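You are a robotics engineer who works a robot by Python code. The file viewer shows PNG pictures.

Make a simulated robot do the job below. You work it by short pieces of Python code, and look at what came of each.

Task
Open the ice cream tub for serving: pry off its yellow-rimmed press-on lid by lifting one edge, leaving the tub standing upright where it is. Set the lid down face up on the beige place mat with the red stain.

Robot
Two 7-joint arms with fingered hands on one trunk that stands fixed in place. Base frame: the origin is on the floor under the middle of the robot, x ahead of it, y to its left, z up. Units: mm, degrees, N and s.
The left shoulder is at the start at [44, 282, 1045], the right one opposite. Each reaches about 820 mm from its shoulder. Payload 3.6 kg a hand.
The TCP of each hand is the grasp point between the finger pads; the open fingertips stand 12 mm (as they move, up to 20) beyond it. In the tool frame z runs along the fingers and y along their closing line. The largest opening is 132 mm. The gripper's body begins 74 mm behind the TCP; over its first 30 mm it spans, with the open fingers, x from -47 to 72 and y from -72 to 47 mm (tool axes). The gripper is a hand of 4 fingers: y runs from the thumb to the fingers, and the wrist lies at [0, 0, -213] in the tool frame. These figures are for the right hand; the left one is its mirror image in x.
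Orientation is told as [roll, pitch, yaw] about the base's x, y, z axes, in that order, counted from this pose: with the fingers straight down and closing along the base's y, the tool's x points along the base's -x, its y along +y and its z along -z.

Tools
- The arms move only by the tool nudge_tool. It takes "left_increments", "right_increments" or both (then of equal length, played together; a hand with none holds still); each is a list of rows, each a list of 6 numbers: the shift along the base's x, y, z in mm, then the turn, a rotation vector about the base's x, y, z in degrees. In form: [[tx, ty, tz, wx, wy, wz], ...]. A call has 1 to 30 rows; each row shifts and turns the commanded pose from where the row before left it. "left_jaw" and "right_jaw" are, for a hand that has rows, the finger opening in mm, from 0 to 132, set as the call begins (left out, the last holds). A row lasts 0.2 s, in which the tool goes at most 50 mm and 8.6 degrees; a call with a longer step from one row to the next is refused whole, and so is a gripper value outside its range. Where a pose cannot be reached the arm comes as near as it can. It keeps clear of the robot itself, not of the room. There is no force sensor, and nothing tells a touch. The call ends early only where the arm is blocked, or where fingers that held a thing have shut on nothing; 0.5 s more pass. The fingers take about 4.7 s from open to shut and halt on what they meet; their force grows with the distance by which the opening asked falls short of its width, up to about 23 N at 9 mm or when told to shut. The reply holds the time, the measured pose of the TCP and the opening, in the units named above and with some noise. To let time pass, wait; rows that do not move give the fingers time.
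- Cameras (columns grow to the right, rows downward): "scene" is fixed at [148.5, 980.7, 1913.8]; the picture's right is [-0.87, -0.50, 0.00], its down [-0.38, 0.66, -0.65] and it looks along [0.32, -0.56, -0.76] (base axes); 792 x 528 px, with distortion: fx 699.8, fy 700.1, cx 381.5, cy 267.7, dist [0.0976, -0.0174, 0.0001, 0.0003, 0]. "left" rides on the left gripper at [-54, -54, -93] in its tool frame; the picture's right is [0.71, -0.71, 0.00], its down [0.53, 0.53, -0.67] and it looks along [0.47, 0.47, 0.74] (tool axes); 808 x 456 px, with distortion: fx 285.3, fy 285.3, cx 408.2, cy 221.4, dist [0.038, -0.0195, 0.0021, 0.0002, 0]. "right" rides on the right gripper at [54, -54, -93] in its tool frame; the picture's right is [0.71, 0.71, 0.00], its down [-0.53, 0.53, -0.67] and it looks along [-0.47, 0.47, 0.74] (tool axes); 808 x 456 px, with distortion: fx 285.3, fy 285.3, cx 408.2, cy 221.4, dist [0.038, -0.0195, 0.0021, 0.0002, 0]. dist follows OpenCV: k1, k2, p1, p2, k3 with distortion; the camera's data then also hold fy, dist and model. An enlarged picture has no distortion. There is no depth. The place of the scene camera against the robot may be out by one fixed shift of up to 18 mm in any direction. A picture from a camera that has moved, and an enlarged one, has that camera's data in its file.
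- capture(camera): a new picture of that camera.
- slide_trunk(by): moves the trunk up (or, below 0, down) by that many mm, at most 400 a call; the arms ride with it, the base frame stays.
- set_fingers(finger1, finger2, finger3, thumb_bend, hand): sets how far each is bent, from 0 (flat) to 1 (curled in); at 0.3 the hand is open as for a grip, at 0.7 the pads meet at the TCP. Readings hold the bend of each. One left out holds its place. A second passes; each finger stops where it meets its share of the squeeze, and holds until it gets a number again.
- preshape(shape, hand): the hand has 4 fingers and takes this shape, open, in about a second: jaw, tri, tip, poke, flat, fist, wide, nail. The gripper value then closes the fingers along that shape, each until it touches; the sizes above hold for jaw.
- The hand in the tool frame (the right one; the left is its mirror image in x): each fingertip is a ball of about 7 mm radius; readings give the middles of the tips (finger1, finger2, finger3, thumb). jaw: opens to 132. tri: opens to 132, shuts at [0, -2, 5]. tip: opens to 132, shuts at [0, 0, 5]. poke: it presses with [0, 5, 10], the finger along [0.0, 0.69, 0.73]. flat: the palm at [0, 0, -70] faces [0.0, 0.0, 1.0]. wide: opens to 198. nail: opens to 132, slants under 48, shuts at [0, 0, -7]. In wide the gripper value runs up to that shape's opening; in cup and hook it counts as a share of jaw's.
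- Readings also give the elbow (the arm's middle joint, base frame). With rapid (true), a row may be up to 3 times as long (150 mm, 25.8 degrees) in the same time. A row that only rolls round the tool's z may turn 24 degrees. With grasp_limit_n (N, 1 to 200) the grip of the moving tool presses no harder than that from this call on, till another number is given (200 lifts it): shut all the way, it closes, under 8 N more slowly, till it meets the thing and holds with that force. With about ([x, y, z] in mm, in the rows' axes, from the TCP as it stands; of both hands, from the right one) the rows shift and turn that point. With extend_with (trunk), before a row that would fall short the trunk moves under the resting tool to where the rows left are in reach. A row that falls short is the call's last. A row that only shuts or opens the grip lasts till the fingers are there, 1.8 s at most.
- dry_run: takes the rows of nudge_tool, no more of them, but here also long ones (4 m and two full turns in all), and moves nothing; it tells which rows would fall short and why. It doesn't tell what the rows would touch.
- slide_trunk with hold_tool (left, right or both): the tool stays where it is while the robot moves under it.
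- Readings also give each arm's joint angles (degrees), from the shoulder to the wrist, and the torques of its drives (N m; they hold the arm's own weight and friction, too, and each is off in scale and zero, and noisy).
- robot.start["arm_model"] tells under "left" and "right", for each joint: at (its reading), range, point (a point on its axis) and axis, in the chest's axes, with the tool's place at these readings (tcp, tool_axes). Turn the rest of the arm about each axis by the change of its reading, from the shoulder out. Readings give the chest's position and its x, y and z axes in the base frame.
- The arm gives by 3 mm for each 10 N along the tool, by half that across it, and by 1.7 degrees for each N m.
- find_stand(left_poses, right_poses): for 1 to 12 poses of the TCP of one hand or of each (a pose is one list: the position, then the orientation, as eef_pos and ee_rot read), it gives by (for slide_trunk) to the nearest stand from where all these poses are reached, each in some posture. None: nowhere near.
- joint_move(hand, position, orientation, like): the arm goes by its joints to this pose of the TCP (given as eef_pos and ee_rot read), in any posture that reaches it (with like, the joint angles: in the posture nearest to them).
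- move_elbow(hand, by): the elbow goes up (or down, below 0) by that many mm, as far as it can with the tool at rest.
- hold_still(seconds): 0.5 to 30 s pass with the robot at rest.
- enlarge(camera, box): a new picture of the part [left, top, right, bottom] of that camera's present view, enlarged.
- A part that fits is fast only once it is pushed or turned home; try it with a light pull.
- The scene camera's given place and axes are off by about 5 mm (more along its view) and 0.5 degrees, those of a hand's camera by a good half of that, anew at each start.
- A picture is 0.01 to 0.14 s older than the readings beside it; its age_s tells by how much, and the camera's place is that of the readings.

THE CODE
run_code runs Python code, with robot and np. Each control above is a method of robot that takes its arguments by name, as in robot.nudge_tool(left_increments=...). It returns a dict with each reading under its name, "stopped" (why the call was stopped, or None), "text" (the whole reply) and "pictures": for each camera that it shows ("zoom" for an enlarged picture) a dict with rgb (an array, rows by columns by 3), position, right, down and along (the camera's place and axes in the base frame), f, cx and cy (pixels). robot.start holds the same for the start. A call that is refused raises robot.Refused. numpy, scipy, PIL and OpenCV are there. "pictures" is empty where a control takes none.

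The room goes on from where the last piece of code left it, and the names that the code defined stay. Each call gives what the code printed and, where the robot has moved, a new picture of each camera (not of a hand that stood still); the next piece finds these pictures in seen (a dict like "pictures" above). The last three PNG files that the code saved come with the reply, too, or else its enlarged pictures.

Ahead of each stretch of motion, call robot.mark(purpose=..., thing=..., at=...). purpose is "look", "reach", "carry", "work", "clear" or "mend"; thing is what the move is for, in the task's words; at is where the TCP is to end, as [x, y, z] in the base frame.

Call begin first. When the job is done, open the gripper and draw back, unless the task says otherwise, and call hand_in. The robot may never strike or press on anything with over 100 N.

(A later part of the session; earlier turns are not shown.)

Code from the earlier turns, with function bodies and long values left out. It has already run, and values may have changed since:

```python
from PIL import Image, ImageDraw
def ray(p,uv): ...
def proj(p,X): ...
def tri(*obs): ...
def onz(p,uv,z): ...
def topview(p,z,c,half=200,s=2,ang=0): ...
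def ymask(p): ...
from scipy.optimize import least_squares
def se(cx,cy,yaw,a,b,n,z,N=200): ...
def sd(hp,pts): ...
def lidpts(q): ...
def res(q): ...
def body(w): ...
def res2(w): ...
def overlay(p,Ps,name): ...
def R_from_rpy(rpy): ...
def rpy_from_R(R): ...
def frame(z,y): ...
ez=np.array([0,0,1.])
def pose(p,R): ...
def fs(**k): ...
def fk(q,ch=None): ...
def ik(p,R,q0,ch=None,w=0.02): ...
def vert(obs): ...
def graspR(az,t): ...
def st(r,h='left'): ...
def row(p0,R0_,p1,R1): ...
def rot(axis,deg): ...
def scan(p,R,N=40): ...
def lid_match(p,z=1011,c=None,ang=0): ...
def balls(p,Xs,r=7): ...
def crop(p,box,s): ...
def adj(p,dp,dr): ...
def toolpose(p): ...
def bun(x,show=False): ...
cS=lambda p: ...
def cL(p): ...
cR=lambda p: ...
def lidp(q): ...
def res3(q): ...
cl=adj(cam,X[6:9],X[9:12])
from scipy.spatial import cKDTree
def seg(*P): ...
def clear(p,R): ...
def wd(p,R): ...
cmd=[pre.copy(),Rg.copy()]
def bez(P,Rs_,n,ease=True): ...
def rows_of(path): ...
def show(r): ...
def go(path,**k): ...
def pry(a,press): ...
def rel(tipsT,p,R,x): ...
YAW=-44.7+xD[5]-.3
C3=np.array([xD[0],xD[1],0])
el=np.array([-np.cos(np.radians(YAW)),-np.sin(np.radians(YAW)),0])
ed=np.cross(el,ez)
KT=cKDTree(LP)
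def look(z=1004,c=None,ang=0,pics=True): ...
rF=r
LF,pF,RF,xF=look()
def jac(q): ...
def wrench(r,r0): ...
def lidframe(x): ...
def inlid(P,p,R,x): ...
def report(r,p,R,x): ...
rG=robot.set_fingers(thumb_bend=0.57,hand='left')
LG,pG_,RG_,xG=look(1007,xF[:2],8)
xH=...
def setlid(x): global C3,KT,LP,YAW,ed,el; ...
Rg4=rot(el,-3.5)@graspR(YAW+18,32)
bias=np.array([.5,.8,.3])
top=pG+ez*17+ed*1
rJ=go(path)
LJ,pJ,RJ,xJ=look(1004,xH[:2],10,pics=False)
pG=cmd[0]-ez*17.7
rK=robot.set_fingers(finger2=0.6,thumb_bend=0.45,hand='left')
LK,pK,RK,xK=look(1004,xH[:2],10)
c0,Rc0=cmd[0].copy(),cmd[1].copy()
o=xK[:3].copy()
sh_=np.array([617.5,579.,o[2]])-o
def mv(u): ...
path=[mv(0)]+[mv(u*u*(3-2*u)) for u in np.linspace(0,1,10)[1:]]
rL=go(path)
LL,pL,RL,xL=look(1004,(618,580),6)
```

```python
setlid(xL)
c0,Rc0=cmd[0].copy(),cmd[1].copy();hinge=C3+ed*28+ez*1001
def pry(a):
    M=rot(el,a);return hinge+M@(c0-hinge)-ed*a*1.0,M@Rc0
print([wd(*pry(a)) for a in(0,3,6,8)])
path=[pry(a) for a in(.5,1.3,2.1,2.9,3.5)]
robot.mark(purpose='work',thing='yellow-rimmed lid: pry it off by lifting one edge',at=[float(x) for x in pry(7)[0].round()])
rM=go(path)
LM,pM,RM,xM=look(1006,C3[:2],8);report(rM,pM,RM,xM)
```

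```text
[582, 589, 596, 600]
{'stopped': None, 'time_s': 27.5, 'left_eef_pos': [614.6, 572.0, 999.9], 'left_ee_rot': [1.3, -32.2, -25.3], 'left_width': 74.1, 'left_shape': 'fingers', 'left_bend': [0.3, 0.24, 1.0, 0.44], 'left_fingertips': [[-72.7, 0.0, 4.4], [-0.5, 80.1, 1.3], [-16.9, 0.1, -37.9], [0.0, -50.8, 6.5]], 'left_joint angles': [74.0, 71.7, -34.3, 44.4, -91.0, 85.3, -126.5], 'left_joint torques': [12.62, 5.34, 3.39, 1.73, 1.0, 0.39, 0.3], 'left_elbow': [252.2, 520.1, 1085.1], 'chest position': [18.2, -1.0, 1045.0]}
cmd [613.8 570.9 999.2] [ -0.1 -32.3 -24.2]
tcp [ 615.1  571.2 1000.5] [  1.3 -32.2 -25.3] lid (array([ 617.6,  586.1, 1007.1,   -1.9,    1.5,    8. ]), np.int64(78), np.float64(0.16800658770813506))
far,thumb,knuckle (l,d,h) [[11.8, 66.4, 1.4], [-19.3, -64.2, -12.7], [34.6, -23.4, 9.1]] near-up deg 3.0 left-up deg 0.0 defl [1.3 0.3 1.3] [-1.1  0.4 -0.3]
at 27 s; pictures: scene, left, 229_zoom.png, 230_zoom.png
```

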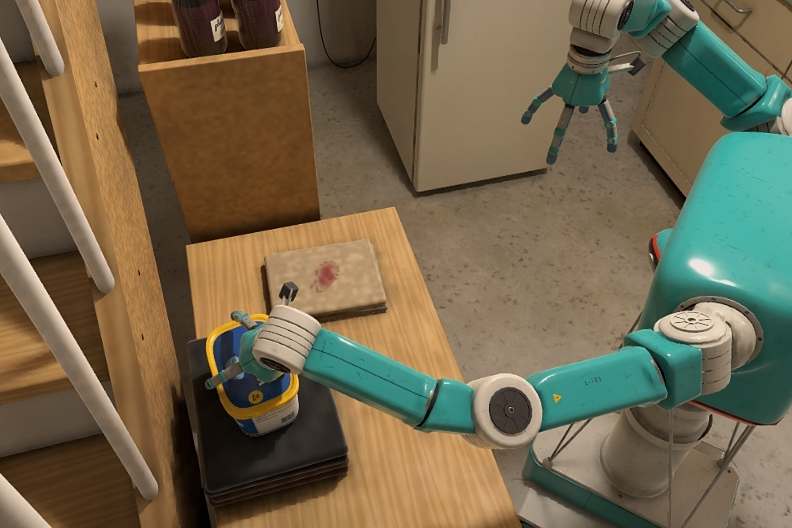

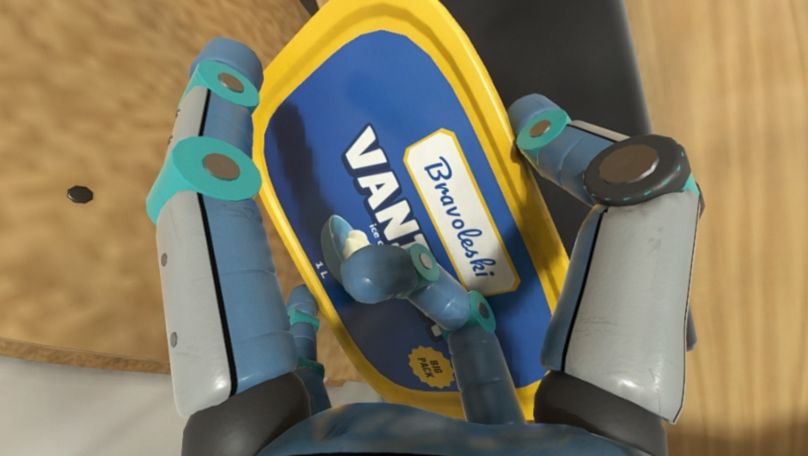

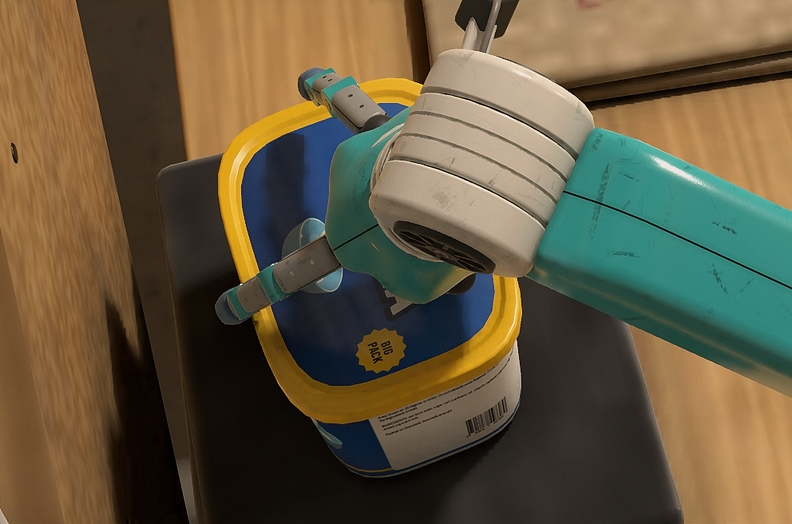

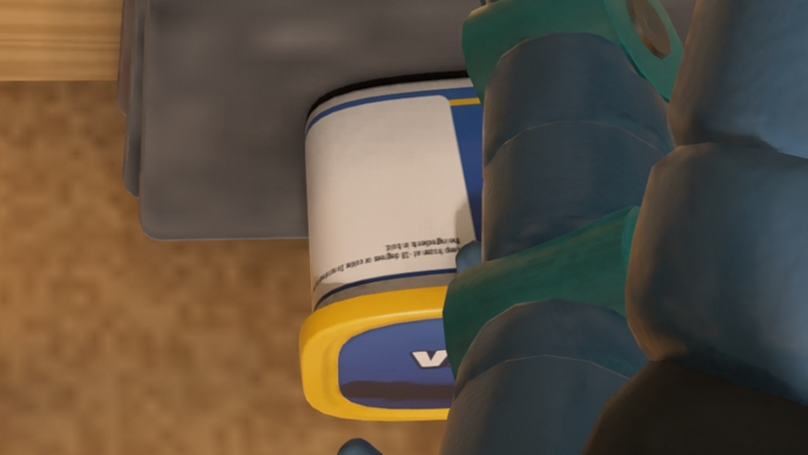

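```python
G1=robot.enlarge(camera='left',box=[470,70,610,190])['pictures']['zoom']
G2=robot.enlarge(camera='left',box=[255,250,365,370])['pictures']['zoom']
G3=robot.enlarge(camera='scene',box=[200,365,310,445])['pictures']['zoom']
for uv,off in[((626,162),-7.2),((542,129),-7.1)]:
    o,v=ray(cl,uv);j=o+v*(off-o[0])/v[0];j[0]=0;print('thumb',j,inlid([j],pM,RM,xM))
print(inlid([rM['left_fingertips'][3],rM['left_fingertips'][1]],pM,RM,xM))
for r_,p_,R_,x_ in((rF,pF,RF,xF),(rG,pG_,RG_,xG),(rK,pK,RK,xK),(rL,pL,RL,xL)):print(inlid([r_['left_fingertips'][3],r_['left_fingertips'][1]],p_,R_,x_).round(1).tolist())
```

```text
thumb [  0.  -61.1 -42.7] [[  2.1 -80.   24.2]]
thumb [  0.  -54.  -17.1] [[ -9.6 -68.7   3.3]]
[[-21.2 -61.5 -16.3]
 [  9.   65.3  -2.5]]
[[-18.9, -60.3, -17.9], [8.1, 53.4, 4.4]]
[[-14.5, -59.8, -15.0], [-3.9, 30.7, 4.7]]
[[-22.5, -62.6, -15.2], [14.4, 65.1, -4.4]]
[[-21.5, -62.0, -16.5], [9.5, 64.0, -2.7]]
at 27 s; pictures: 232_zoom.png, 233_zoom.png, 234_zoom.png
```

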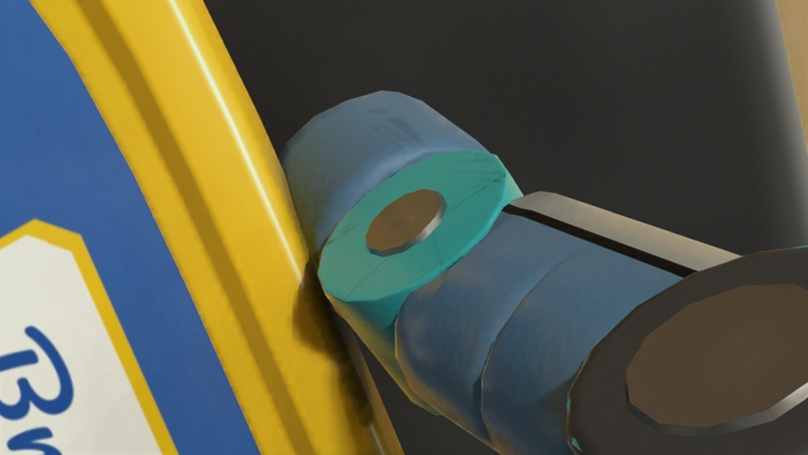

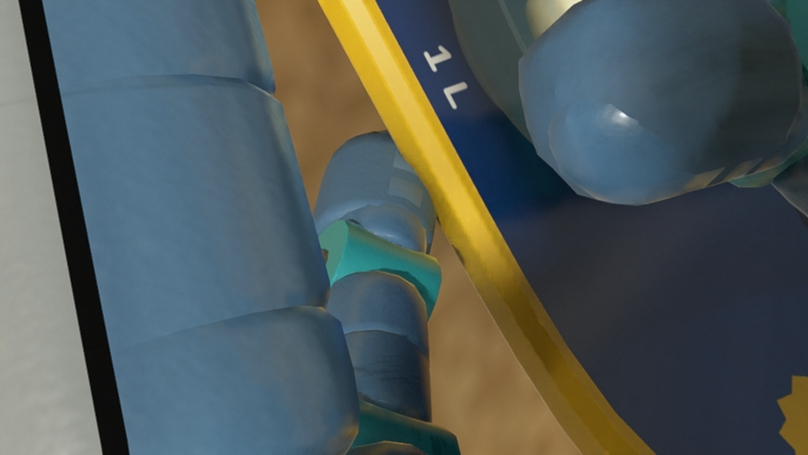

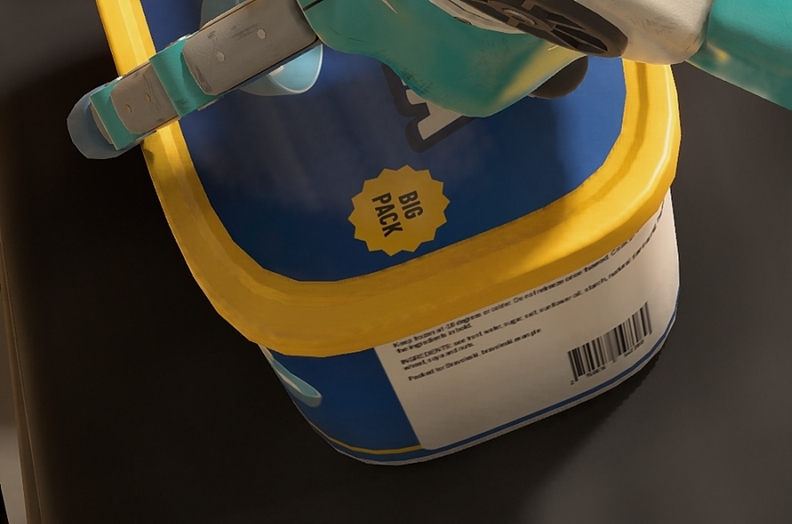

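```python
setlid(xM)
c0,Rc0=cmd[0].copy(),cmd[1].copy();hinge=C3-ed*45+ez*1003
def pry(a,dr):
    M=rot(el,a);return hinge+M@(c0-hinge)-ed*dr,M@Rc0
path=[pry(*a) for a in((.7,.5),(1.6,2),(2.4,4),(3,6.5),(3.3,9),(3.4,10))]
print([wd(*a) for a in path])
robot.mark(purpose='work',thing='yellow-rimmed lid: pry it off by lifting one edge',at=[float(x) for x in path[-1][0].round()])
rN=go(path)
LN,pN,RN,xN=look(1006,C3[:2],8);report(rN,pN,RN,xN)
```

```text
[591, 593, 593, 592, 591, 590]
{'stopped': None, 'time_s': 29.0, 'left_eef_pos': [609.5, 563.3, 1000.8], 'left_ee_rot': [-1.6, -31.6, -23.8], 'left_width': 73.5, 'left_shape': 'fingers', 'left_bend': [0.3, 0.22, 1.0, 0.45], 'left_fingertips': [[-72.7, 0.0, 4.4], [0.0, 81.1, -0.8], [-18.0, 0.3, -39.9], [0.1, -50.8, 5.9]], 'left_joint angles': [73.7, 71.9, -34.0, 45.2, -89.7, 87.1, -124.7], 'left_joint torques': [9.16, 5.2, 2.48, 1.4, 1.09, 1.06, 0.66], 'left_elbow': [252.5, 520.7, 1083.8], 'chest position': [18.0, -1.4, 1045.1]}
cmd [607.6 562.7 997.4] [ -4.  -31.5 -22.2]
tcp [ 610.3  562.3 1000.8] [ -1.6 -31.7 -23.8] lid (array([ 613.2,  578.4, 1008.1,   -2.8,    2. ,    8.3]), np.int64(83), np.float64(0.20575934227050918))
far,thumb,knuckle (l,d,h) [[12.8, 66.3, -0.1], [-18.9, -65.5, -11.8], [34.4, -23.7, 8.5]] near-up deg 4.0 left-up deg -0.2 defl [ 2.7 -0.3  3.4] [-2.   0.3 -0.3]
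at 29 s; pictures: scene, left, 237_zoom.png, 238_zoom.png
```

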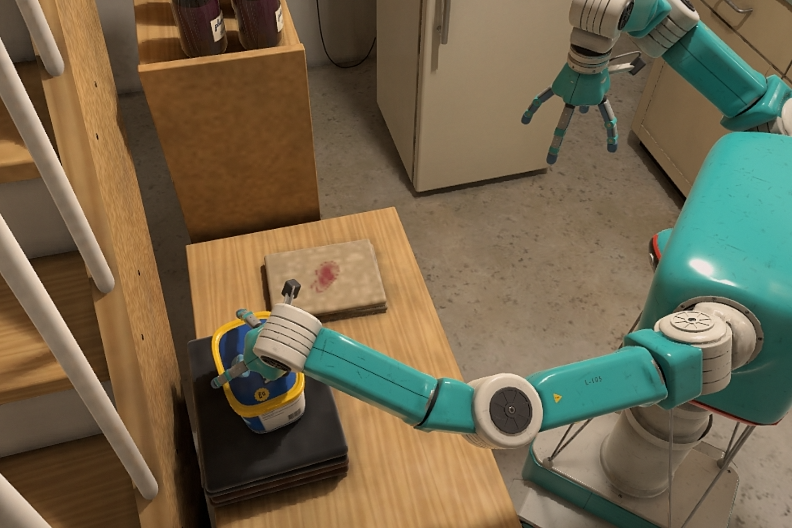

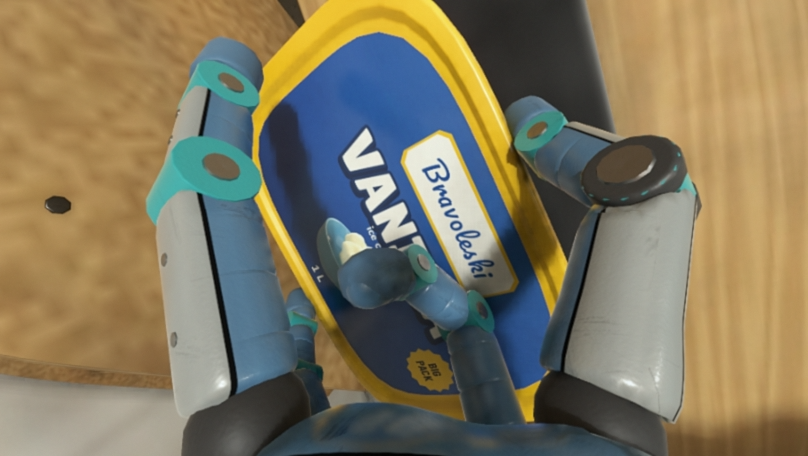

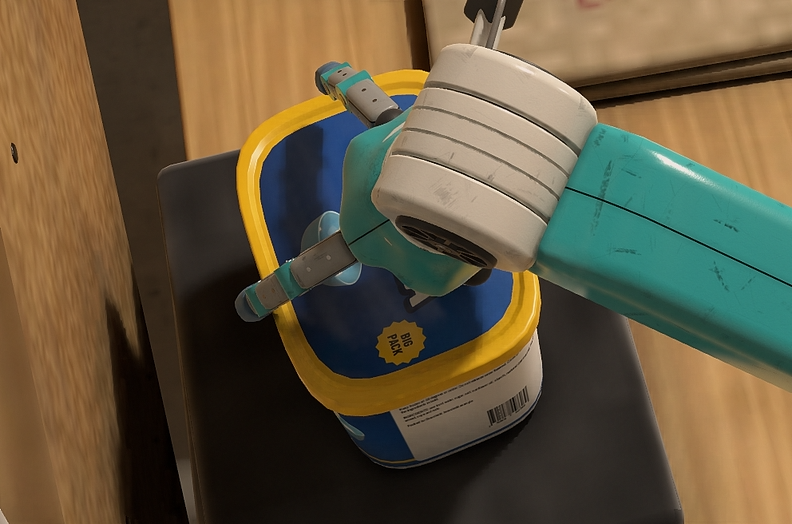

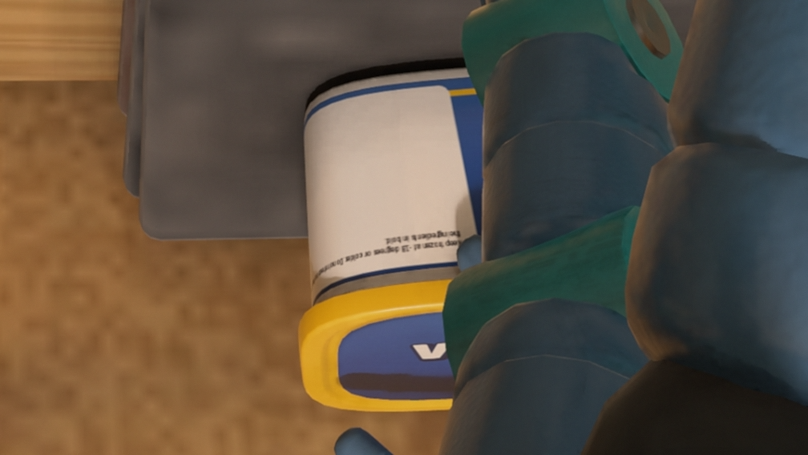

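```python
setlid(xN)
c0,Rc0=cmd[0].copy(),cmd[1].copy()
path=bez([c0,c0+ez*5.6],[Rc0,rot(el,-2.8)@Rc0],5)
robot.mark(purpose='work',thing='yellow-rimmed lid: pry it off by lifting one edge',at=[float(x) for x in path[-1][0].round()])
rO=go(path)
LO,pO,RO,xO=look(1008,C3[:2],8);report(rO,pO,RO,xO)
```

```text
{'stopped': None, 'time_s': 30.3, 'left_eef_pos': [607.9, 562.0, 1002.5], 'left_ee_rot': [-0.2, -31.9, -24.3], 'left_width': 73.5, 'left_shape': 'fingers', 'left_bend': [0.3, 0.23, 1.0, 0.45], 'left_fingertips': [[-72.7, 0.0, 4.4], [0.0, 79.3, 0.6], [-18.0, 0.2, -41.9], [0.0, -51.1, 6.1]], 'left_joint angles': [72.4, 73.0, -33.7, 48.5, -89.7, 86.1, -123.1], 'left_joint torques': [13.47, 6.93, 4.75, 1.42, 0.81, -0.01, 0.19], 'left_elbow': [249.9, 527.3, 1083.5], 'chest position': [18.4, -1.0, 1045.0]}
cmd [ 607.6  562.7 1003. ] [ -0.8 -32.2 -23.9]
tcp [ 607.9  560.5 1002.4] [ -0.3 -31.9 -24.2] lid (array([ 610.7,  576.2, 1008.4,   -3.5,    2.4,    8.7]), np.int64(87), np.float64(0.2309394754076582))
far,thumb,knuckle (l,d,h) [[11.9, 64.8, 2.3], [-18.8, -65.3, -12.7], [34.6, -23.9, 9.3]] near-up deg 4.7 left-up deg -0.2 defl [ 0.3 -2.2 -0.6] [-0.4  0.3 -0. ]
at 30 s; pictures: scene, 242_zoom.png, 243_zoom.png
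```

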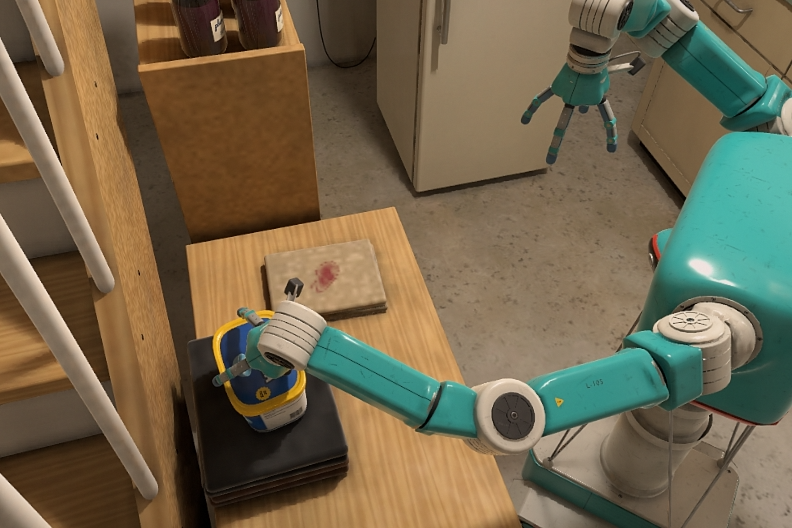

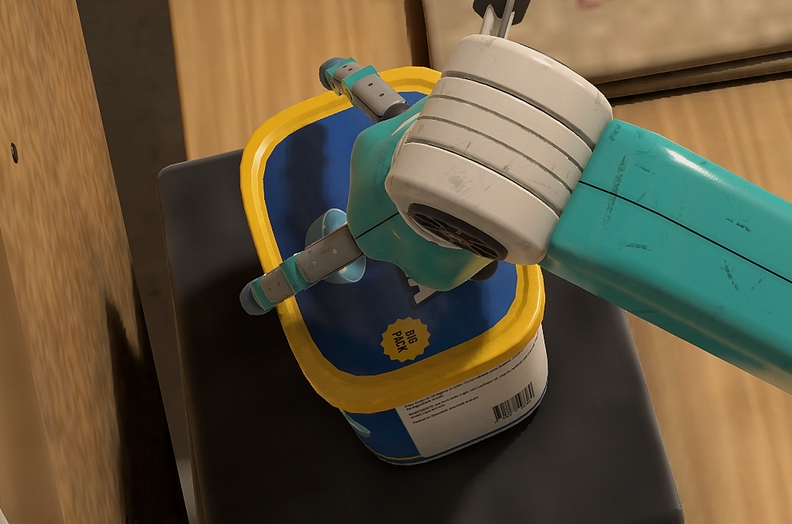

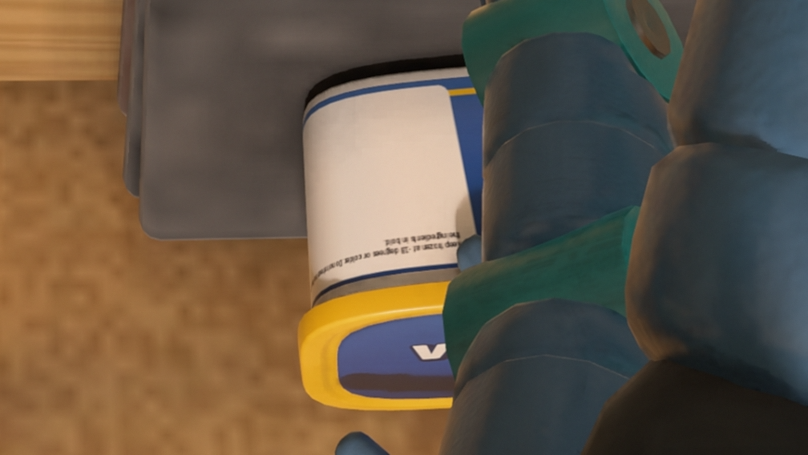

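```python
setlid(xO)
c0,Rc0=cmd[0].copy(),cmd[1].copy();hinge=C3+ed*8+ez*1003
def pry(a):
    M=rot(el,a);return hinge+M@(c0-hinge),M@Rc0
path=[pry(a) for a in(-.4,-1.2,-2.1,-3,-3.6)]
robot.mark(purpose='work',thing='yellow-rimmed lid: pull up on its rim while levelling the tub',at=[float(x) for x in path[-1][0].round()])
rP=go(path)
LP_,pP,RP,xP=look(1007,C3[:2],8);report(rP,pP,RP,xP)
```

```text
{'stopped': None, 'time_s': 31.8, 'left_eef_pos': [608.2, 561.1, 1004.8], 'left_ee_rot': [4.3, -33.0, -26.7], 'left_width': 71.7, 'left_shape': 'fingers', 'left_bend': [0.3, 0.3, 1.0, 0.46], 'left_fingertips': [[-72.7, 0.0, 4.4], [0.0, 71.7, 3.5], [-18.2, -0.3, -39.3], [0.2, -47.2, 5.4]], 'left_joint angles': [69.4, 75.3, -32.9, 54.8, -90.2, 82.6, -121.2], 'left_joint torques': [10.01, 7.68, 3.42, 0.62, 0.13, 0.11, 0.21], 'left_elbow': [234.0, 534.0, 1080.6], 'chest position': [18.0, -1.5, 1045.0]}
cmd [ 607.6  562.7 1001.7] [  3.4 -32.9 -26.1]
tcp [ 607.7  561.2 1004.6] [  4.4 -33.  -26.9] lid (array([ 612.2,  578.9, 1008.2,   -4.1,    3.4,    8.3]), np.int64(81), np.float64(0.24346234551158655))
far,thumb,knuckle (l,d,h) [[9.0, 54.4, 7.5], [-17.6, -63.6, -14.3], [34.8, -28.1, 9.7]] near-up deg 5.9 left-up deg 0.1 defl [ 0.1 -1.5  2.9] [-0.8  0.1 -0.2]
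at 32 s; pictures: scene, left, 247_zoom.png, 248_zoom.png
```

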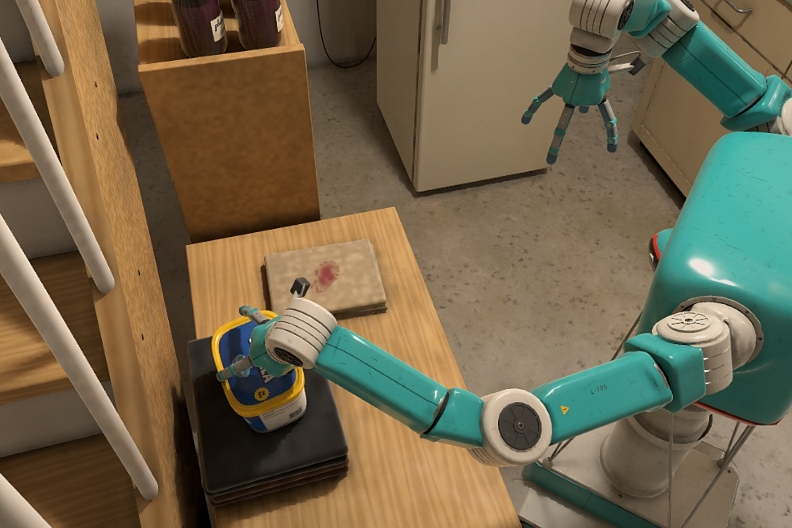

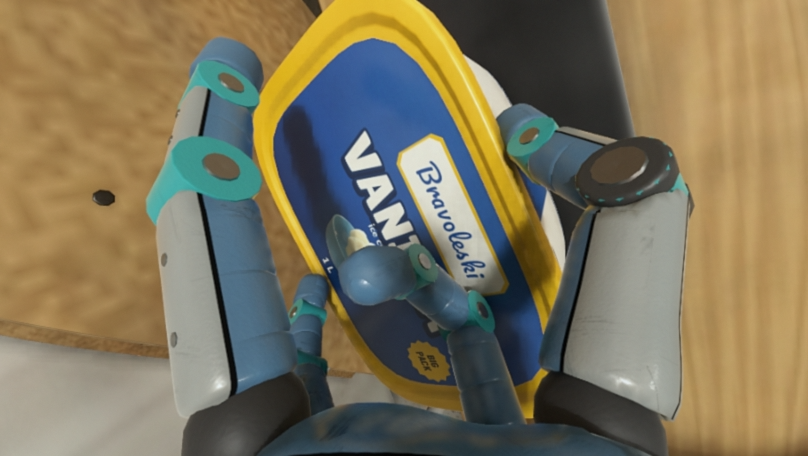

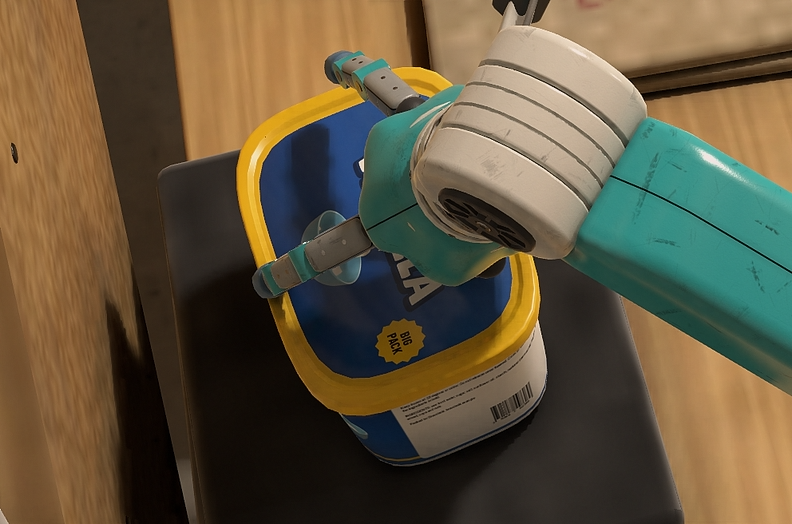

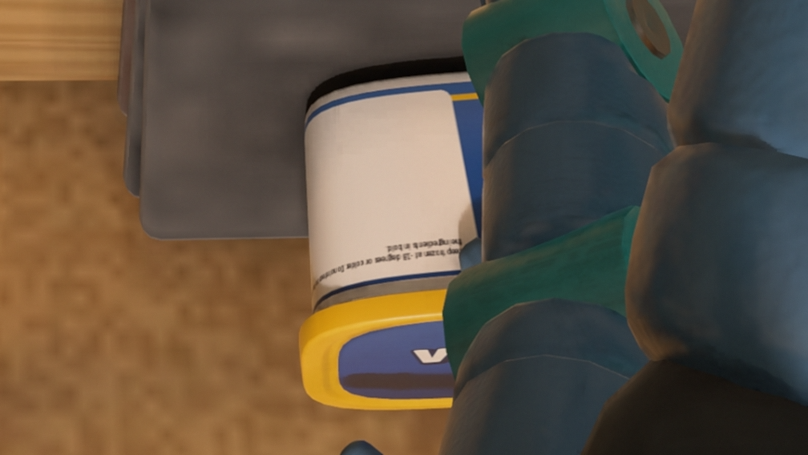

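```python
o,B=lidframe(xP);bot=o-92*B[:,2];edge=bot+49*B[:,1];print(bot,edge)
ax=B[:,0]*[1,1,0];ax/=np.linalg.norm(ax)
c0,Rc0=cmd[0].copy(),cmd[1].copy()
def mv(u):
    M1=rot(ax,-6.2*u);return edge+M1@(c0-edge)+ez*.8*u,M1@Rc0
path=[mv(u*u*(3-2*u)) for u in np.linspace(0,1,7)[1:]]
robot.mark(purpose='mend',thing='ice cream tub: set it flat and let go of the lid',at=[float(x) for x in path[-1][0].round()])
r=go(path)
rQ=robot.set_fingers(finger2=0.3,thumb_bend=0.28,finger3=0.95,hand='left');show(rQ)
LQ,pQ,RQ,xQ=look(1004,bot[:2],8);report(rQ,pQ,RQ,xQ)
```

```text
[606.4 571.4 916.7] [635.5 610.5 911.7]
{'stopped': None, 'time_s': 33.2, 'left_eef_pos': [602.1, 554.7, 997.1], 'left_ee_rot': [11.6, -33.8, -30.8], 'left_width': 71.7, 'left_shape': 'fingers', 'left_bend': [0.3, 0.3, 1.0, 0.46], 'left_fingertips': [[-72.7, 0.0, 4.4], [0.0, 71.7, 3.5], [-18.2, -0.3, -39.3], [0.2, -47.2, 5.4]], 'left_joint angles': [62.8, 79.6, -31.8, 67.1, -91.6, 76.1, -116.3], 'left_joint torques': [8.96, 8.14, 3.61, 0.31, 0.17, 0.14, 0.17], 'left_elbow': [208.3, 547.9, 1073.4], 'chest position': [17.9, -1.4, 1045.0]}
cmd [602.  555.1 996.1] [ 10.7 -33.8 -30.2]
{'stopped': None, 'time_s': 34.4, 'left_eef_pos': [601.3, 555.6, 1000.6], 'left_ee_rot': [11.6, -33.9, -30.8], 'left_width': 83.9, 'left_shape': 'fingers', 'left_bend': [0.3, 0.3, 0.95, 0.34], 'left_fingertips': [[-72.7, 0.0, 4.4], [-0.1, 71.8, 6.0], [-17.1, 0.3, -30.9], [0.3, -67.0, 7.2]], 'left_joint angles': [62.9, 79.7, -31.8, 67.2, -91.7, 76.1, -116.1], 'left_joint torques': [7.78, 7.04, 2.96, 0.55, 0.19, 0.14, 0.21], 'left_elbow': [211.2, 553.3, 1075.1], 'chest position': [17.4, -0.4, 1045.1]}
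tcp [601.9 554.3 999.6] [ 11.7 -34.  -30.7] lid (array([ 606.9,  571.4, 1003.6,    0.1,   -0.3,    8.4]), np.int64(75), np.float64(0.19113228630263923))
far,thumb,knuckle (l,d,h) [[8.6, 54.6, 7.5], [-22.1, -82.4, -18.3], [35.5, -28.7, 10.8]] near-up deg 0.3 left-up deg 0.0 defl [-0.1 -0.9  3.6] [-0.8 -0.  -0. ]
at 34 s; pictures: scene, left, 253_zoom.png, 254_zoom.png
```

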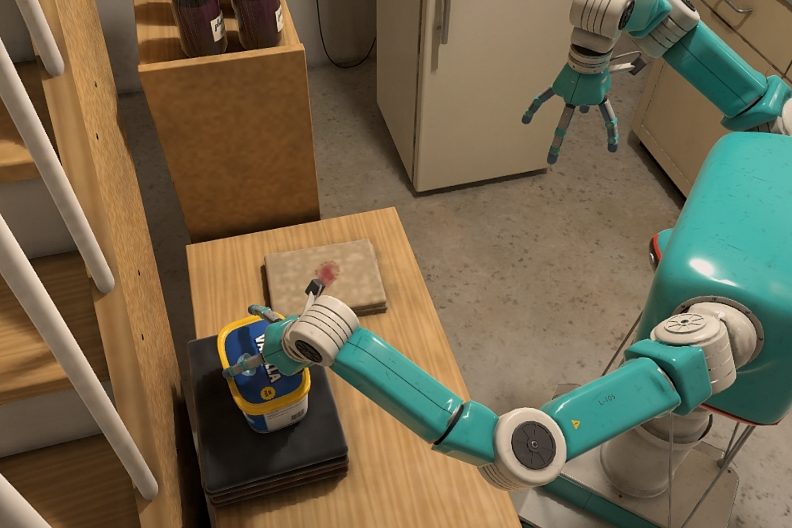

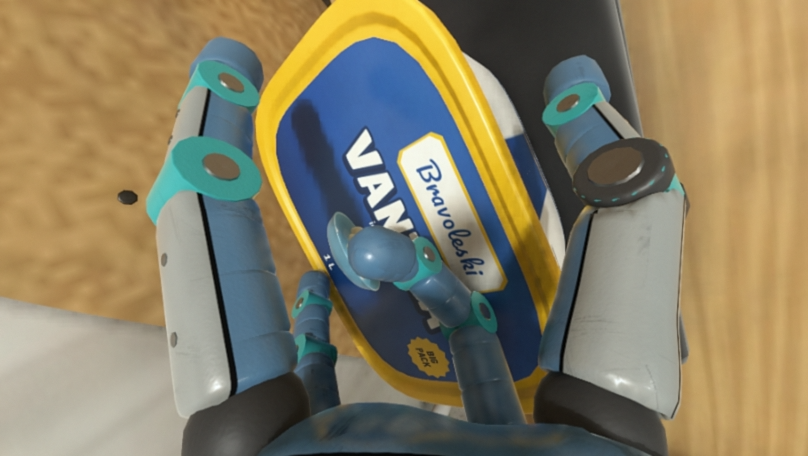

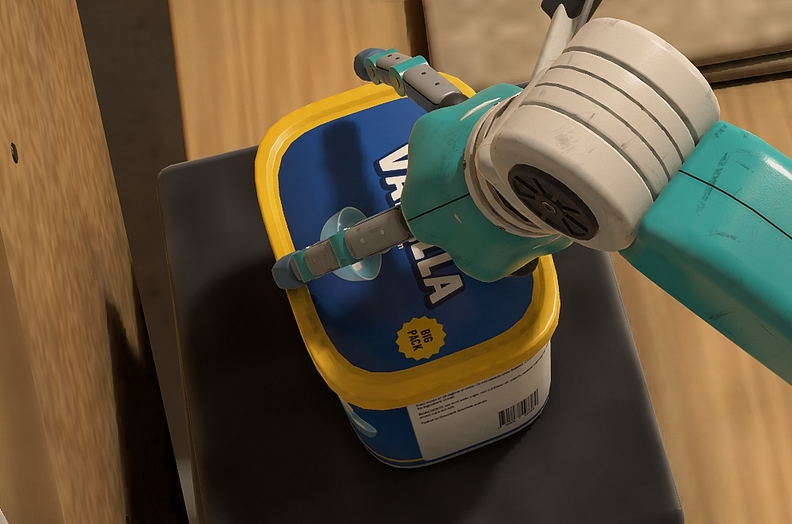

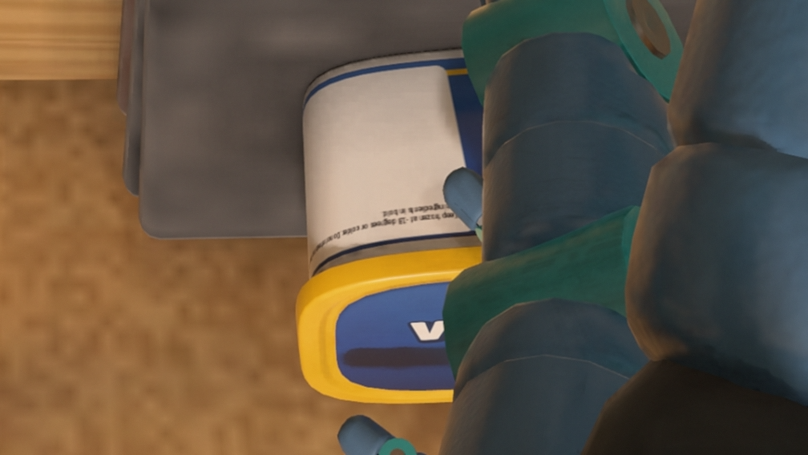

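```python
G1=robot.enlarge(camera='left',box=[330,205,520,345])['pictures']['zoom']
f3=[]
for uv,off in[((485,312),-7.2),((429,254),-7.1)]:
    o,v=ray(cl,uv);x=o+v*(off-o[1])/v[1];x[1]=0;f3.append(x)
print(f3)
pT,RT=toolpose(G1)
im=balls(cL(G1),[RT@np.array([-17.1,.3,-30.9])+pT]);g_=dict(cL(G1));g_['rgb']=im
Image.fromarray(balls(g_,[RT@np.array([-14.5,0,-29.5])+pT,RT@f3[1]+pT],8.3)).save('a.png')
setlid(xQ)
BODY=np.vstack([se(C3[0],C3[1],YAW,73.6+6.9*u,50+4.9*u,4,912+84.5*u,400) for u in np.linspace(0,1,50)])
KB=cKDTree(BODY)
FG={'far':seg([0,37,-78],[0,59.6,-42.5],[0,69,-16],[0,73,.5]),'thumb':seg([0,-37,-78],[0,-61,-42.5],[0,-70,-16],[0,-77,0]),'f3':seg([37,0,-78],*f3,[-14.5,0,-29.5]),'f1':seg([-37,0,-78],[-59.6,0,-42.5],[-70,0,-16],[-74,0,.5])}
def clear(p,R):return {k:(round(float(KT.query(v@R.T+p)[0].min()-8.2),1),round(float(KB.query(v@R.T+p)[0].min()-8.2),1)) for k,v in FG.items()}
def L2W(l,d,h):return C3+el*l+ed*d+ez*(1004.2+h)
hook=np.array([-14.5,0,-29.5])
RB_=graspR(YAW,82);pB_=L2W(88.8,3,-17)-RB_@hook
print(clear(pB_,RB_),wd(pB_,RB_),inlid([[0,58,4],[0,-58,3]],pB_,RB_,xQ))
c0,Rc0=cmd[0].copy(),cmd[1].copy()
preB=pB_+el*14
Rmid=graspR(YAW+4,62)
path=bez([c0,c0+ez*42,L2W(60,3,55),L2W(100,3,30),preB+el*25,preB],[Rc0,Rc0,Rmid,RB_,RB_,RB_],18)
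for p,R in path:print(p,clear(p,R),wd(p,R))
print(np.abs(np.array(rows_of(path))).max(0))
print(robot.dry_run(left_increments=rows_of(path+[(pB_,RB_),(pB_,graspR(YAW,68))]))['text'])
print(ik(pB_,RB_,np.array(rQ['left_joint angles'])))
```

```text
[array([ 27.9,   0. , -36.3]), array([ -0.2,   0. , -27.2])]
{'far': (26.0, 18.7), 'thumb': (23.2, 16.1), 'f3': (1.7, 0.8), 'f1': (21.3, 31.4)} 573 [[ 57.6  61.2 -35.1]
 [ 58.6 -54.8 -35.6]]
[602.  555.2 997.9] {'far': (-5.4, 4.1), 'thumb': (20.4, 24.5), 'f3': (-1.2, 22.7), 'f1': (25.5, 36.1)} 544
[ 601.5  555.7 1003. ] {'far': (-0.4, 9.0), 'thumb': (20.7, 25.3), 'f3': (3.7, 25.6), 'f1': (30.9, 41.5)} 545
[ 599.9  557.8 1010.4] {'far': (6.4, 15.9), 'thumb': (21.2, 26.3), 'f3': (10.3, 30.5), 'f1': (39.4, 50.6)} 546
[ 596.4  562.2 1018.8] {'far': (13.8, 23.4), 'thumb': (22.0, 27.5), 'f3': (16.9, 36.1), 'f1': (50.3, 63.3)} 547
[ 590.4  569.4 1026.8] {'far': (20.4, 30.1), 'thumb': (23.2, 30.3), 'f3': (21.9, 37.3), 'f1': (62.2, 79.0)} 548
[ 582.3  578.9 1032.9] {'far': (25.0, 34.8), 'thumb': (25.7, 33.8), 'f3': (23.9, 33.9), 'f1': (73.4, 94.8)} 548
[ 572.6  589.8 1035.7] {'far': (27.1, 36.9), 'thumb': (27.4, 36.1), 'f3': (20.7, 30.3), 'f1': (81.7, 103.0)} 550
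[ 562.3  600.9 1034.6] {'far': (26.6, 36.2), 'thumb': (26.9, 35.7), 'f3': (18.3, 28.4), 'f1': (85.4, 101.6)} 553
[ 552.7  610.9 1029.1] {'far': (24.5, 33.7), 'thumb': (24.2, 32.9), 'f3': (19.9, 29.1), 'f1': (83.7, 94.9)} 557
[ 544.9  618.8 1020. ] {'far': (22.2, 30.6), 'thumb': (20.9, 29.2), 'f3': (20.6, 29.4), 'f1': (76.4, 86.1)} 561
[ 539.5  624.  1008.6] {'far': (22.0, 28.5), 'thumb': (20.2, 26.6), 'f3': (20.2, 28.3), 'f1': (65.5, 75.4)} 565
[536.9 626.6 996.5] {'far': (23.7, 28.4), 'thumb': (21.9, 26.6), 'f3': (22.1, 27.5), 'f1': (54.3, 64.0)} 568
[536.8 627.  985.5] {'far': (25.6, 29.2), 'thumb': (24.1, 27.7), 'f3': (22.6, 27.5), 'f1': (43.6, 53.4)} 571
[538.7 625.7 977.2] {'far': (28.1, 28.6), 'thumb': (26.8, 27.1), 'f3': (20.5, 25.4), 'f1': (35.1, 44.9)} 572
[541.7 623.5 971.9] {'far': (29.8, 27.0), 'thumb': (28.6, 25.5), 'f3': (17.7, 22.3), 'f1': (29.5, 39.4)} 573
[544.7 621.3 969.5] {'far': (30.1, 25.3), 'thumb': (28.8, 23.8), 'f3': (14.8, 18.7), 'f1': (26.2, 36.3)} 573
[547.1 619.5 968.8] {'far': (29.8, 24.0), 'thumb': (28.3, 22.4), 'f3': (12.5, 15.9), 'f1': (24.9, 35.0)} 573
[547.9 618.9 968.7] {'far': (29.5, 23.5), 'thumb': (27.9, 21.9), 'f3': (11.5, 14.8), 'f1': (24.6, 34.7)} 573
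[10.3 11.1 12.1  4.5  5.2  2.2]
every row is in reach
left fingertips at the last pose, as now bent (base frame): [[585.0, 591.0, 1035.0], [607.0, 665.0, 967.0], [542.0, 623.0, 997.0], [525.0, 552.0, 967.0]]
(array([  31.2,   63.5,   18.1,   48.7,  -60.2,   75.6, -162.9]), np.float64(0.00927516735644182))
at 34 s; pictures: scene, a.png
```

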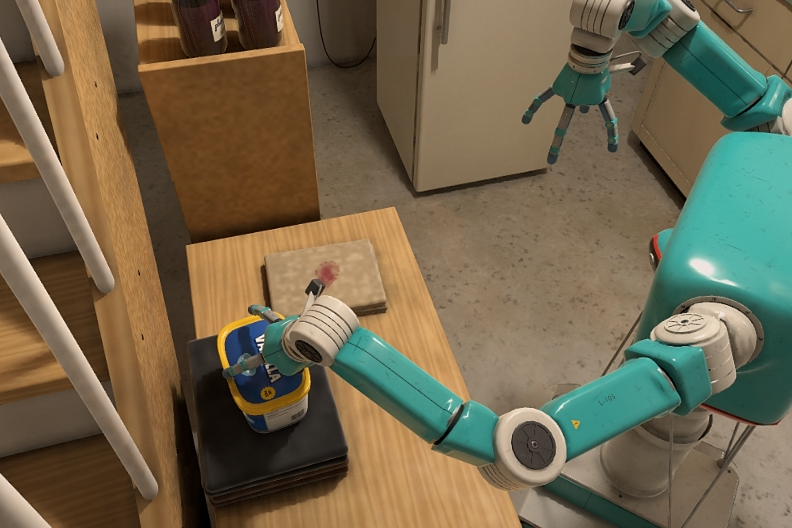

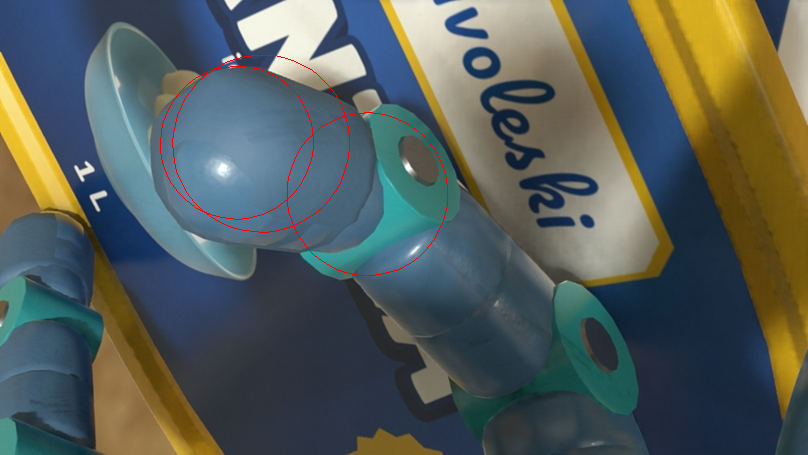

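```python
hook=np.array([-15.5,0,-32.]);FG['f3']=seg([37,0,-78],*f3,hook)
RB_=graspR(YAW,78);pB_=L2W(88.8,4,-17.5)-RB_@hook
print(clear(pB_,RB_),wd(pB_,RB_),inlid([[0,58,4],[0,-58,3]],pB_,RB_,xQ))
preB=pB_+el*7
Rmid=graspR(YAW+4,60)
path=bez([c0,c0+ez*40,L2W(60,3,48),L2W(95,4,22),preB+el*26,preB],[Rc0,Rc0,Rmid,RB_,RB_,RB_],16)
print([min(min(v) for v in clear(p,R).values()) for p,R in path])
robot.mark(purpose='reach',thing='ice cream tub body and the edge of its lid',at=[float(x) for x in pB_.round()])
rR=go(path)
LR=robot.capture(camera='left')['pictures']['left'];pR,RR=toolpose(LR);print(pR,rpy_from_R(RR),clear(pR,RR))
G1=robot.enlarge(camera='left',box=[260,110,600,380])['pictures']['zoom']
QQ=[C3[0],C3[1],YAW,85.4,58.3,4,1005.9,996.6]
overlay(cL(G1),[(lidp(QQ),(255,0,0)),(se(C3[0],C3[1],YAW,73.6,50,4,912),(0,255,0))],'a.png')
Image.fromarray(robot.enlarge(camera='scene',box=[190,350,370,500])['pictures']['zoom']['rgb']).save('b.png')
```

```text
{'far': (28.0, 19.7), 'thumb': (24.4, 15.0), 'f3': (2.2, 0.7), 'f1': (18.2, 28.4)} 573 [[ 56.8  62.2 -39.3]
 [ 57.8 -53.8 -39.7]]
[-5.0, 0.7, 8.1, 15.2, 20.5, 18.5, 14.4, 15.3, 14.6, 14.2, 16.3, 15.6, 12.6, 9.6, 7.1, 6.1]
{'stopped': None, 'time_s': 38.1, 'left_eef_pos': [555.6, 614.1, 964.4], 'left_ee_rot': [-0.8, -77.6, -35.8], 'left_width': 91.0, 'left_shape': 'fingers', 'left_bend': [0.3, 0.3, 0.95, 0.32], 'left_fingertips': [[-72.7, 0.0, 4.4], [-0.5, 73.4, 4.9], [-16.0, 0.2, -31.7], [0.5, -77.6, 3.0]], 'left_joint angles': [30.2, 70.8, 5.2, 48.7, -49.4, 72.0, -164.2], 'left_joint torques': [8.0, 13.88, 4.32, 2.75, 0.7, -0.26, 0.04], 'left_elbow': [158.6, 564.7, 973.0], 'chest position': [17.8, -0.2, 1043.8]}
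cmd [554.9 615.  964.9] [  0.  -78.  -36.6]
[556.  613.7 964.6] [ -1.  -77.6 -35.7] {'far': (30.0, 20.9), 'thumb': (26.3, 17.6), 'f3': (4.9, 5.9), 'f1': (19.0, 29.0)}
at 38 s; pictures: scene, left, a.png, b.png
```

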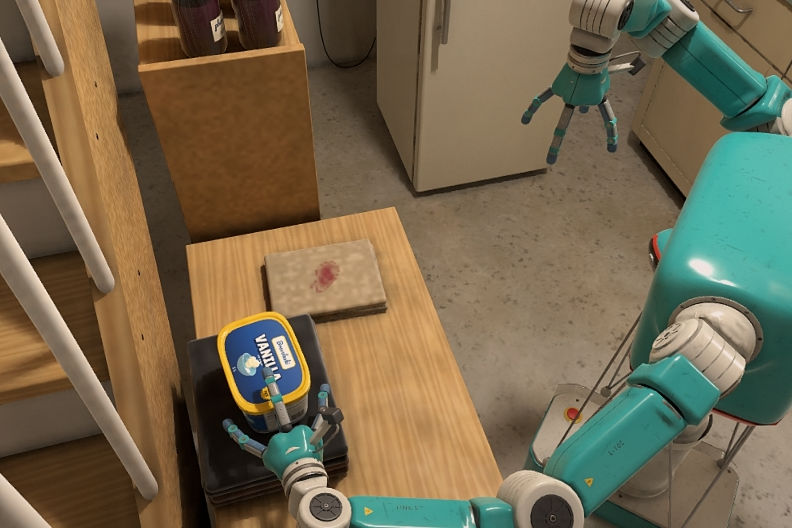

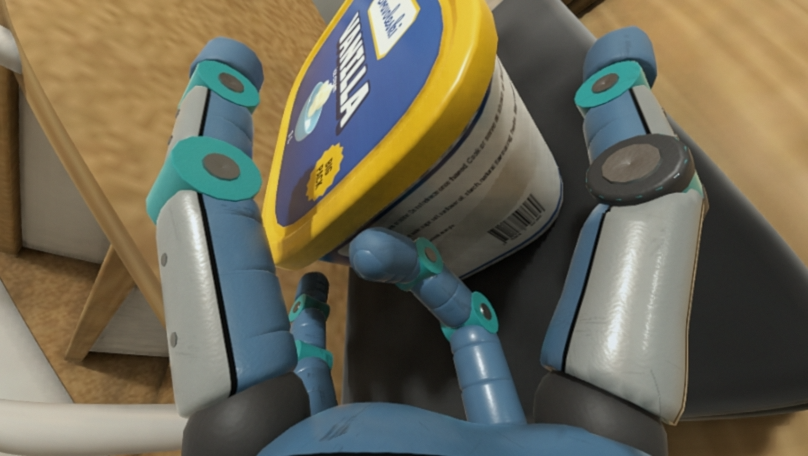

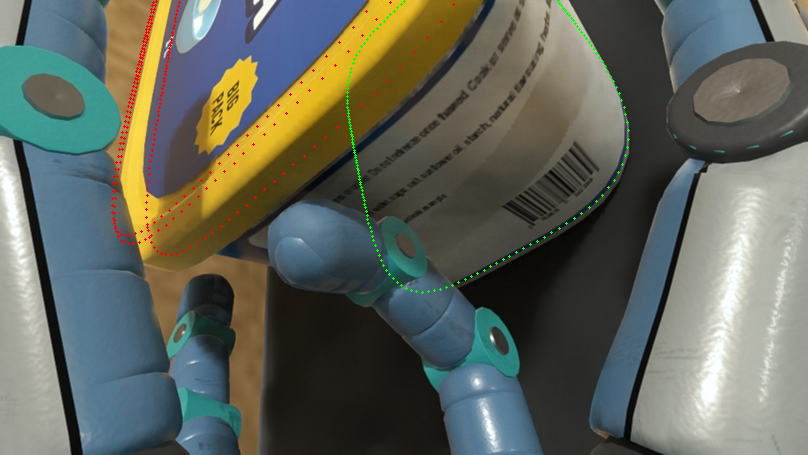

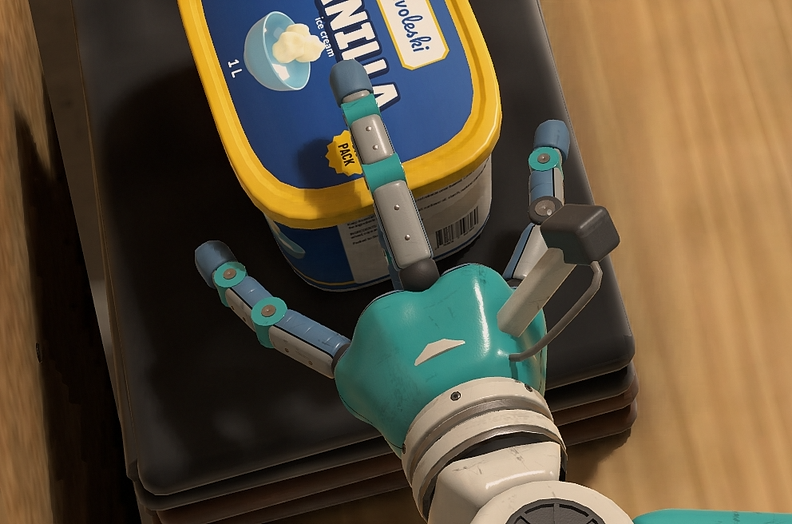

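```python
G2=robot.enlarge(camera='left',box=[250,0,590,300])['pictures']['zoom']
try:print(lid_match(cL(G2),1001.5,C3[:2],8.4))
except Exception as e:print(e)
try:print(lid_match(cL(LR),1001.5,C3[:2],8.4))
except Exception as e:print(e)
G3=robot.enlarge(camera='left',box=[255,170,435,300])['pictures']['zoom']
G4=robot.enlarge(camera='left',box=[410,0,590,150])['pictures']['zoom']
```

```text
(array([ 605.1,  573.5, 1002.6,    0. ,   -0.1,    8.5]), np.int64(90), np.float64(0.31003877264922153))
(array([ 605.2,  573.4, 1002.7,   -0.1,   -0.2,    8.4]), np.int64(45), np.float64(0.2654382843493001))
at 38 s; pictures: 264_zoom.png, 265_zoom.png, 266_zoom.png
```

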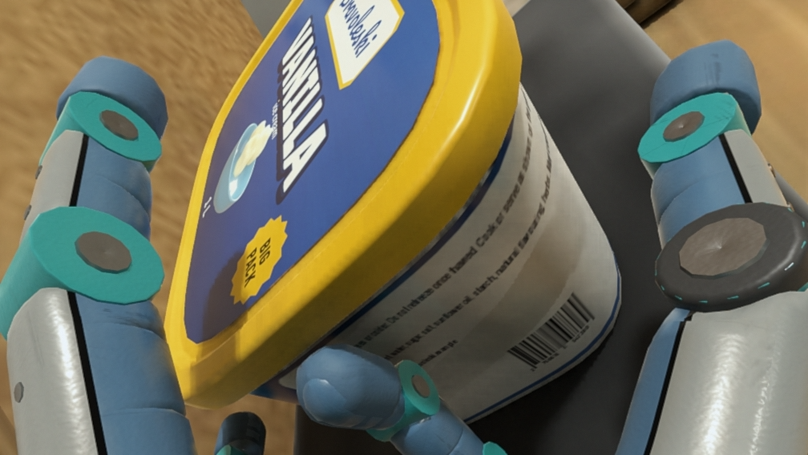

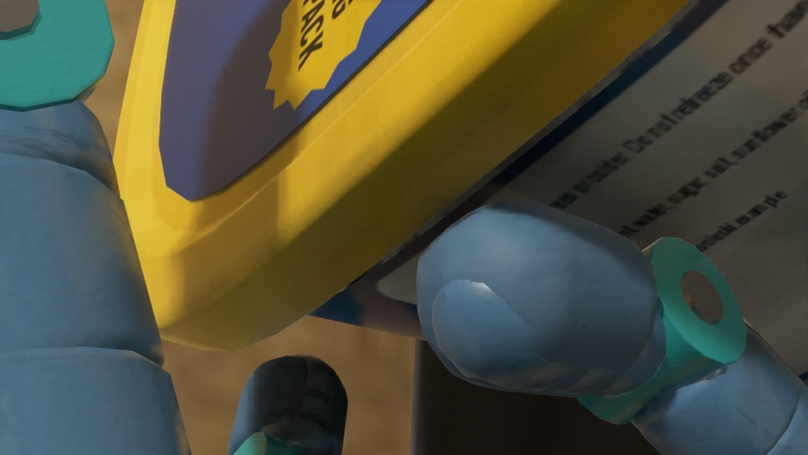

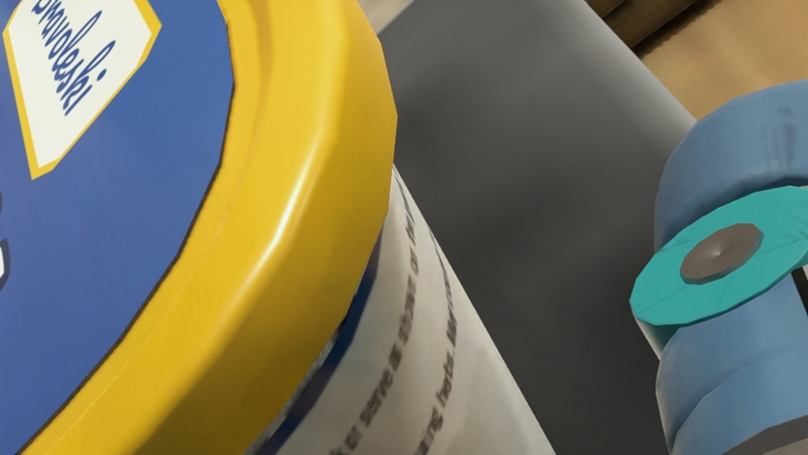

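```python
xR=lid_match(cL(G2),1001.5,C3[:2],8.4)[0];yw=-44.7+xR[5]-.3
e3=np.array([(690,3),(620,68),(540,132),(460,198),(380,260),(310,313),(270,337),(235,350),(200,348)],float)
e4=np.array([(362,5),(380,42),(397,117),(388,205),(346,315),(300,390),(250,450)],float)
w4=np.array([(395,166),(430,228),(480,317),(552,450)],float);w3=np.array([(312,316),(360,326),(415,338)],float)
w2=np.array([(560,150),(600,228),(617,268),(621,295),(612,335),(580,360),(530,390),(475,420)],float)
def f(q):
    P=lidp([xR[0],xR[1],yw,q[0],q[1],4,xR[2]+1.7,xR[2]+q[2]])
    return np.r_[sd(proj(cL(G3),P),e3),sd(proj(cL(G4),P),e4),(q[0]-85.4)*3,(q[1]-58.3)*3]
s=least_squares(f,[85.4,58.3,-8]);print(s.x,s.fun)
def f(q):
    P=np.vstack([se(xR[0],xR[1],yw,q[0],q[1],4,xR[2]-9),se(xR[0],xR[1],yw,q[2],q[3],4,q[4])])
    return np.r_[sd(proj(cL(G3),P),w3),sd(proj(cL(G4),P),w4),sd(proj(cL(G2),P),w2)*2,(q[:4]-[80.5,54.9,73.6,50])*1]
s2=least_squares(f,[80.5,54.9,73.6,50,912]);print(s2.x,s2.fun)
def inl2(P,p,R,x):
    y=np.radians(-44.7+x[5]-.3);e=np.array([-np.cos(y),-np.sin(y),0]);return (np.array(P,float)@R.T+p-x[:3])@np.stack([e,np.cross(e,ez),ez],1)
print(inl2([hook,f3[1],[0,58,4],[0,-58,3]],pR,RR,xR))
```

```text
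[85.7 59.4 -8.4] [ 1.2  2.8  0.4  0.8 -1.5 -1.5 -1.9 -1.4  1.1  2.6  0.6 -1.2 -2.6 -1.1
  1.5  1.2  1.   3.3]
[ 80.2  56.   71.5  50.  910. ] [-0.6 -0.2  0.9 -1.8 -0.6  1.   0.9  3.4 -0.7 -3.1 -1.8  7.5 -2.4 -2.6
 -0.8 -0.3  1.1 -2.1  0. ]
[[ 91.3   3.3 -16. ]
 [ 89.9   3.3 -32. ]
 [ 59.3  61.1 -39.1]
 [ 60.7 -54.9 -38.5]]
at 38 s; pictures: none, as the robot has not moved
```

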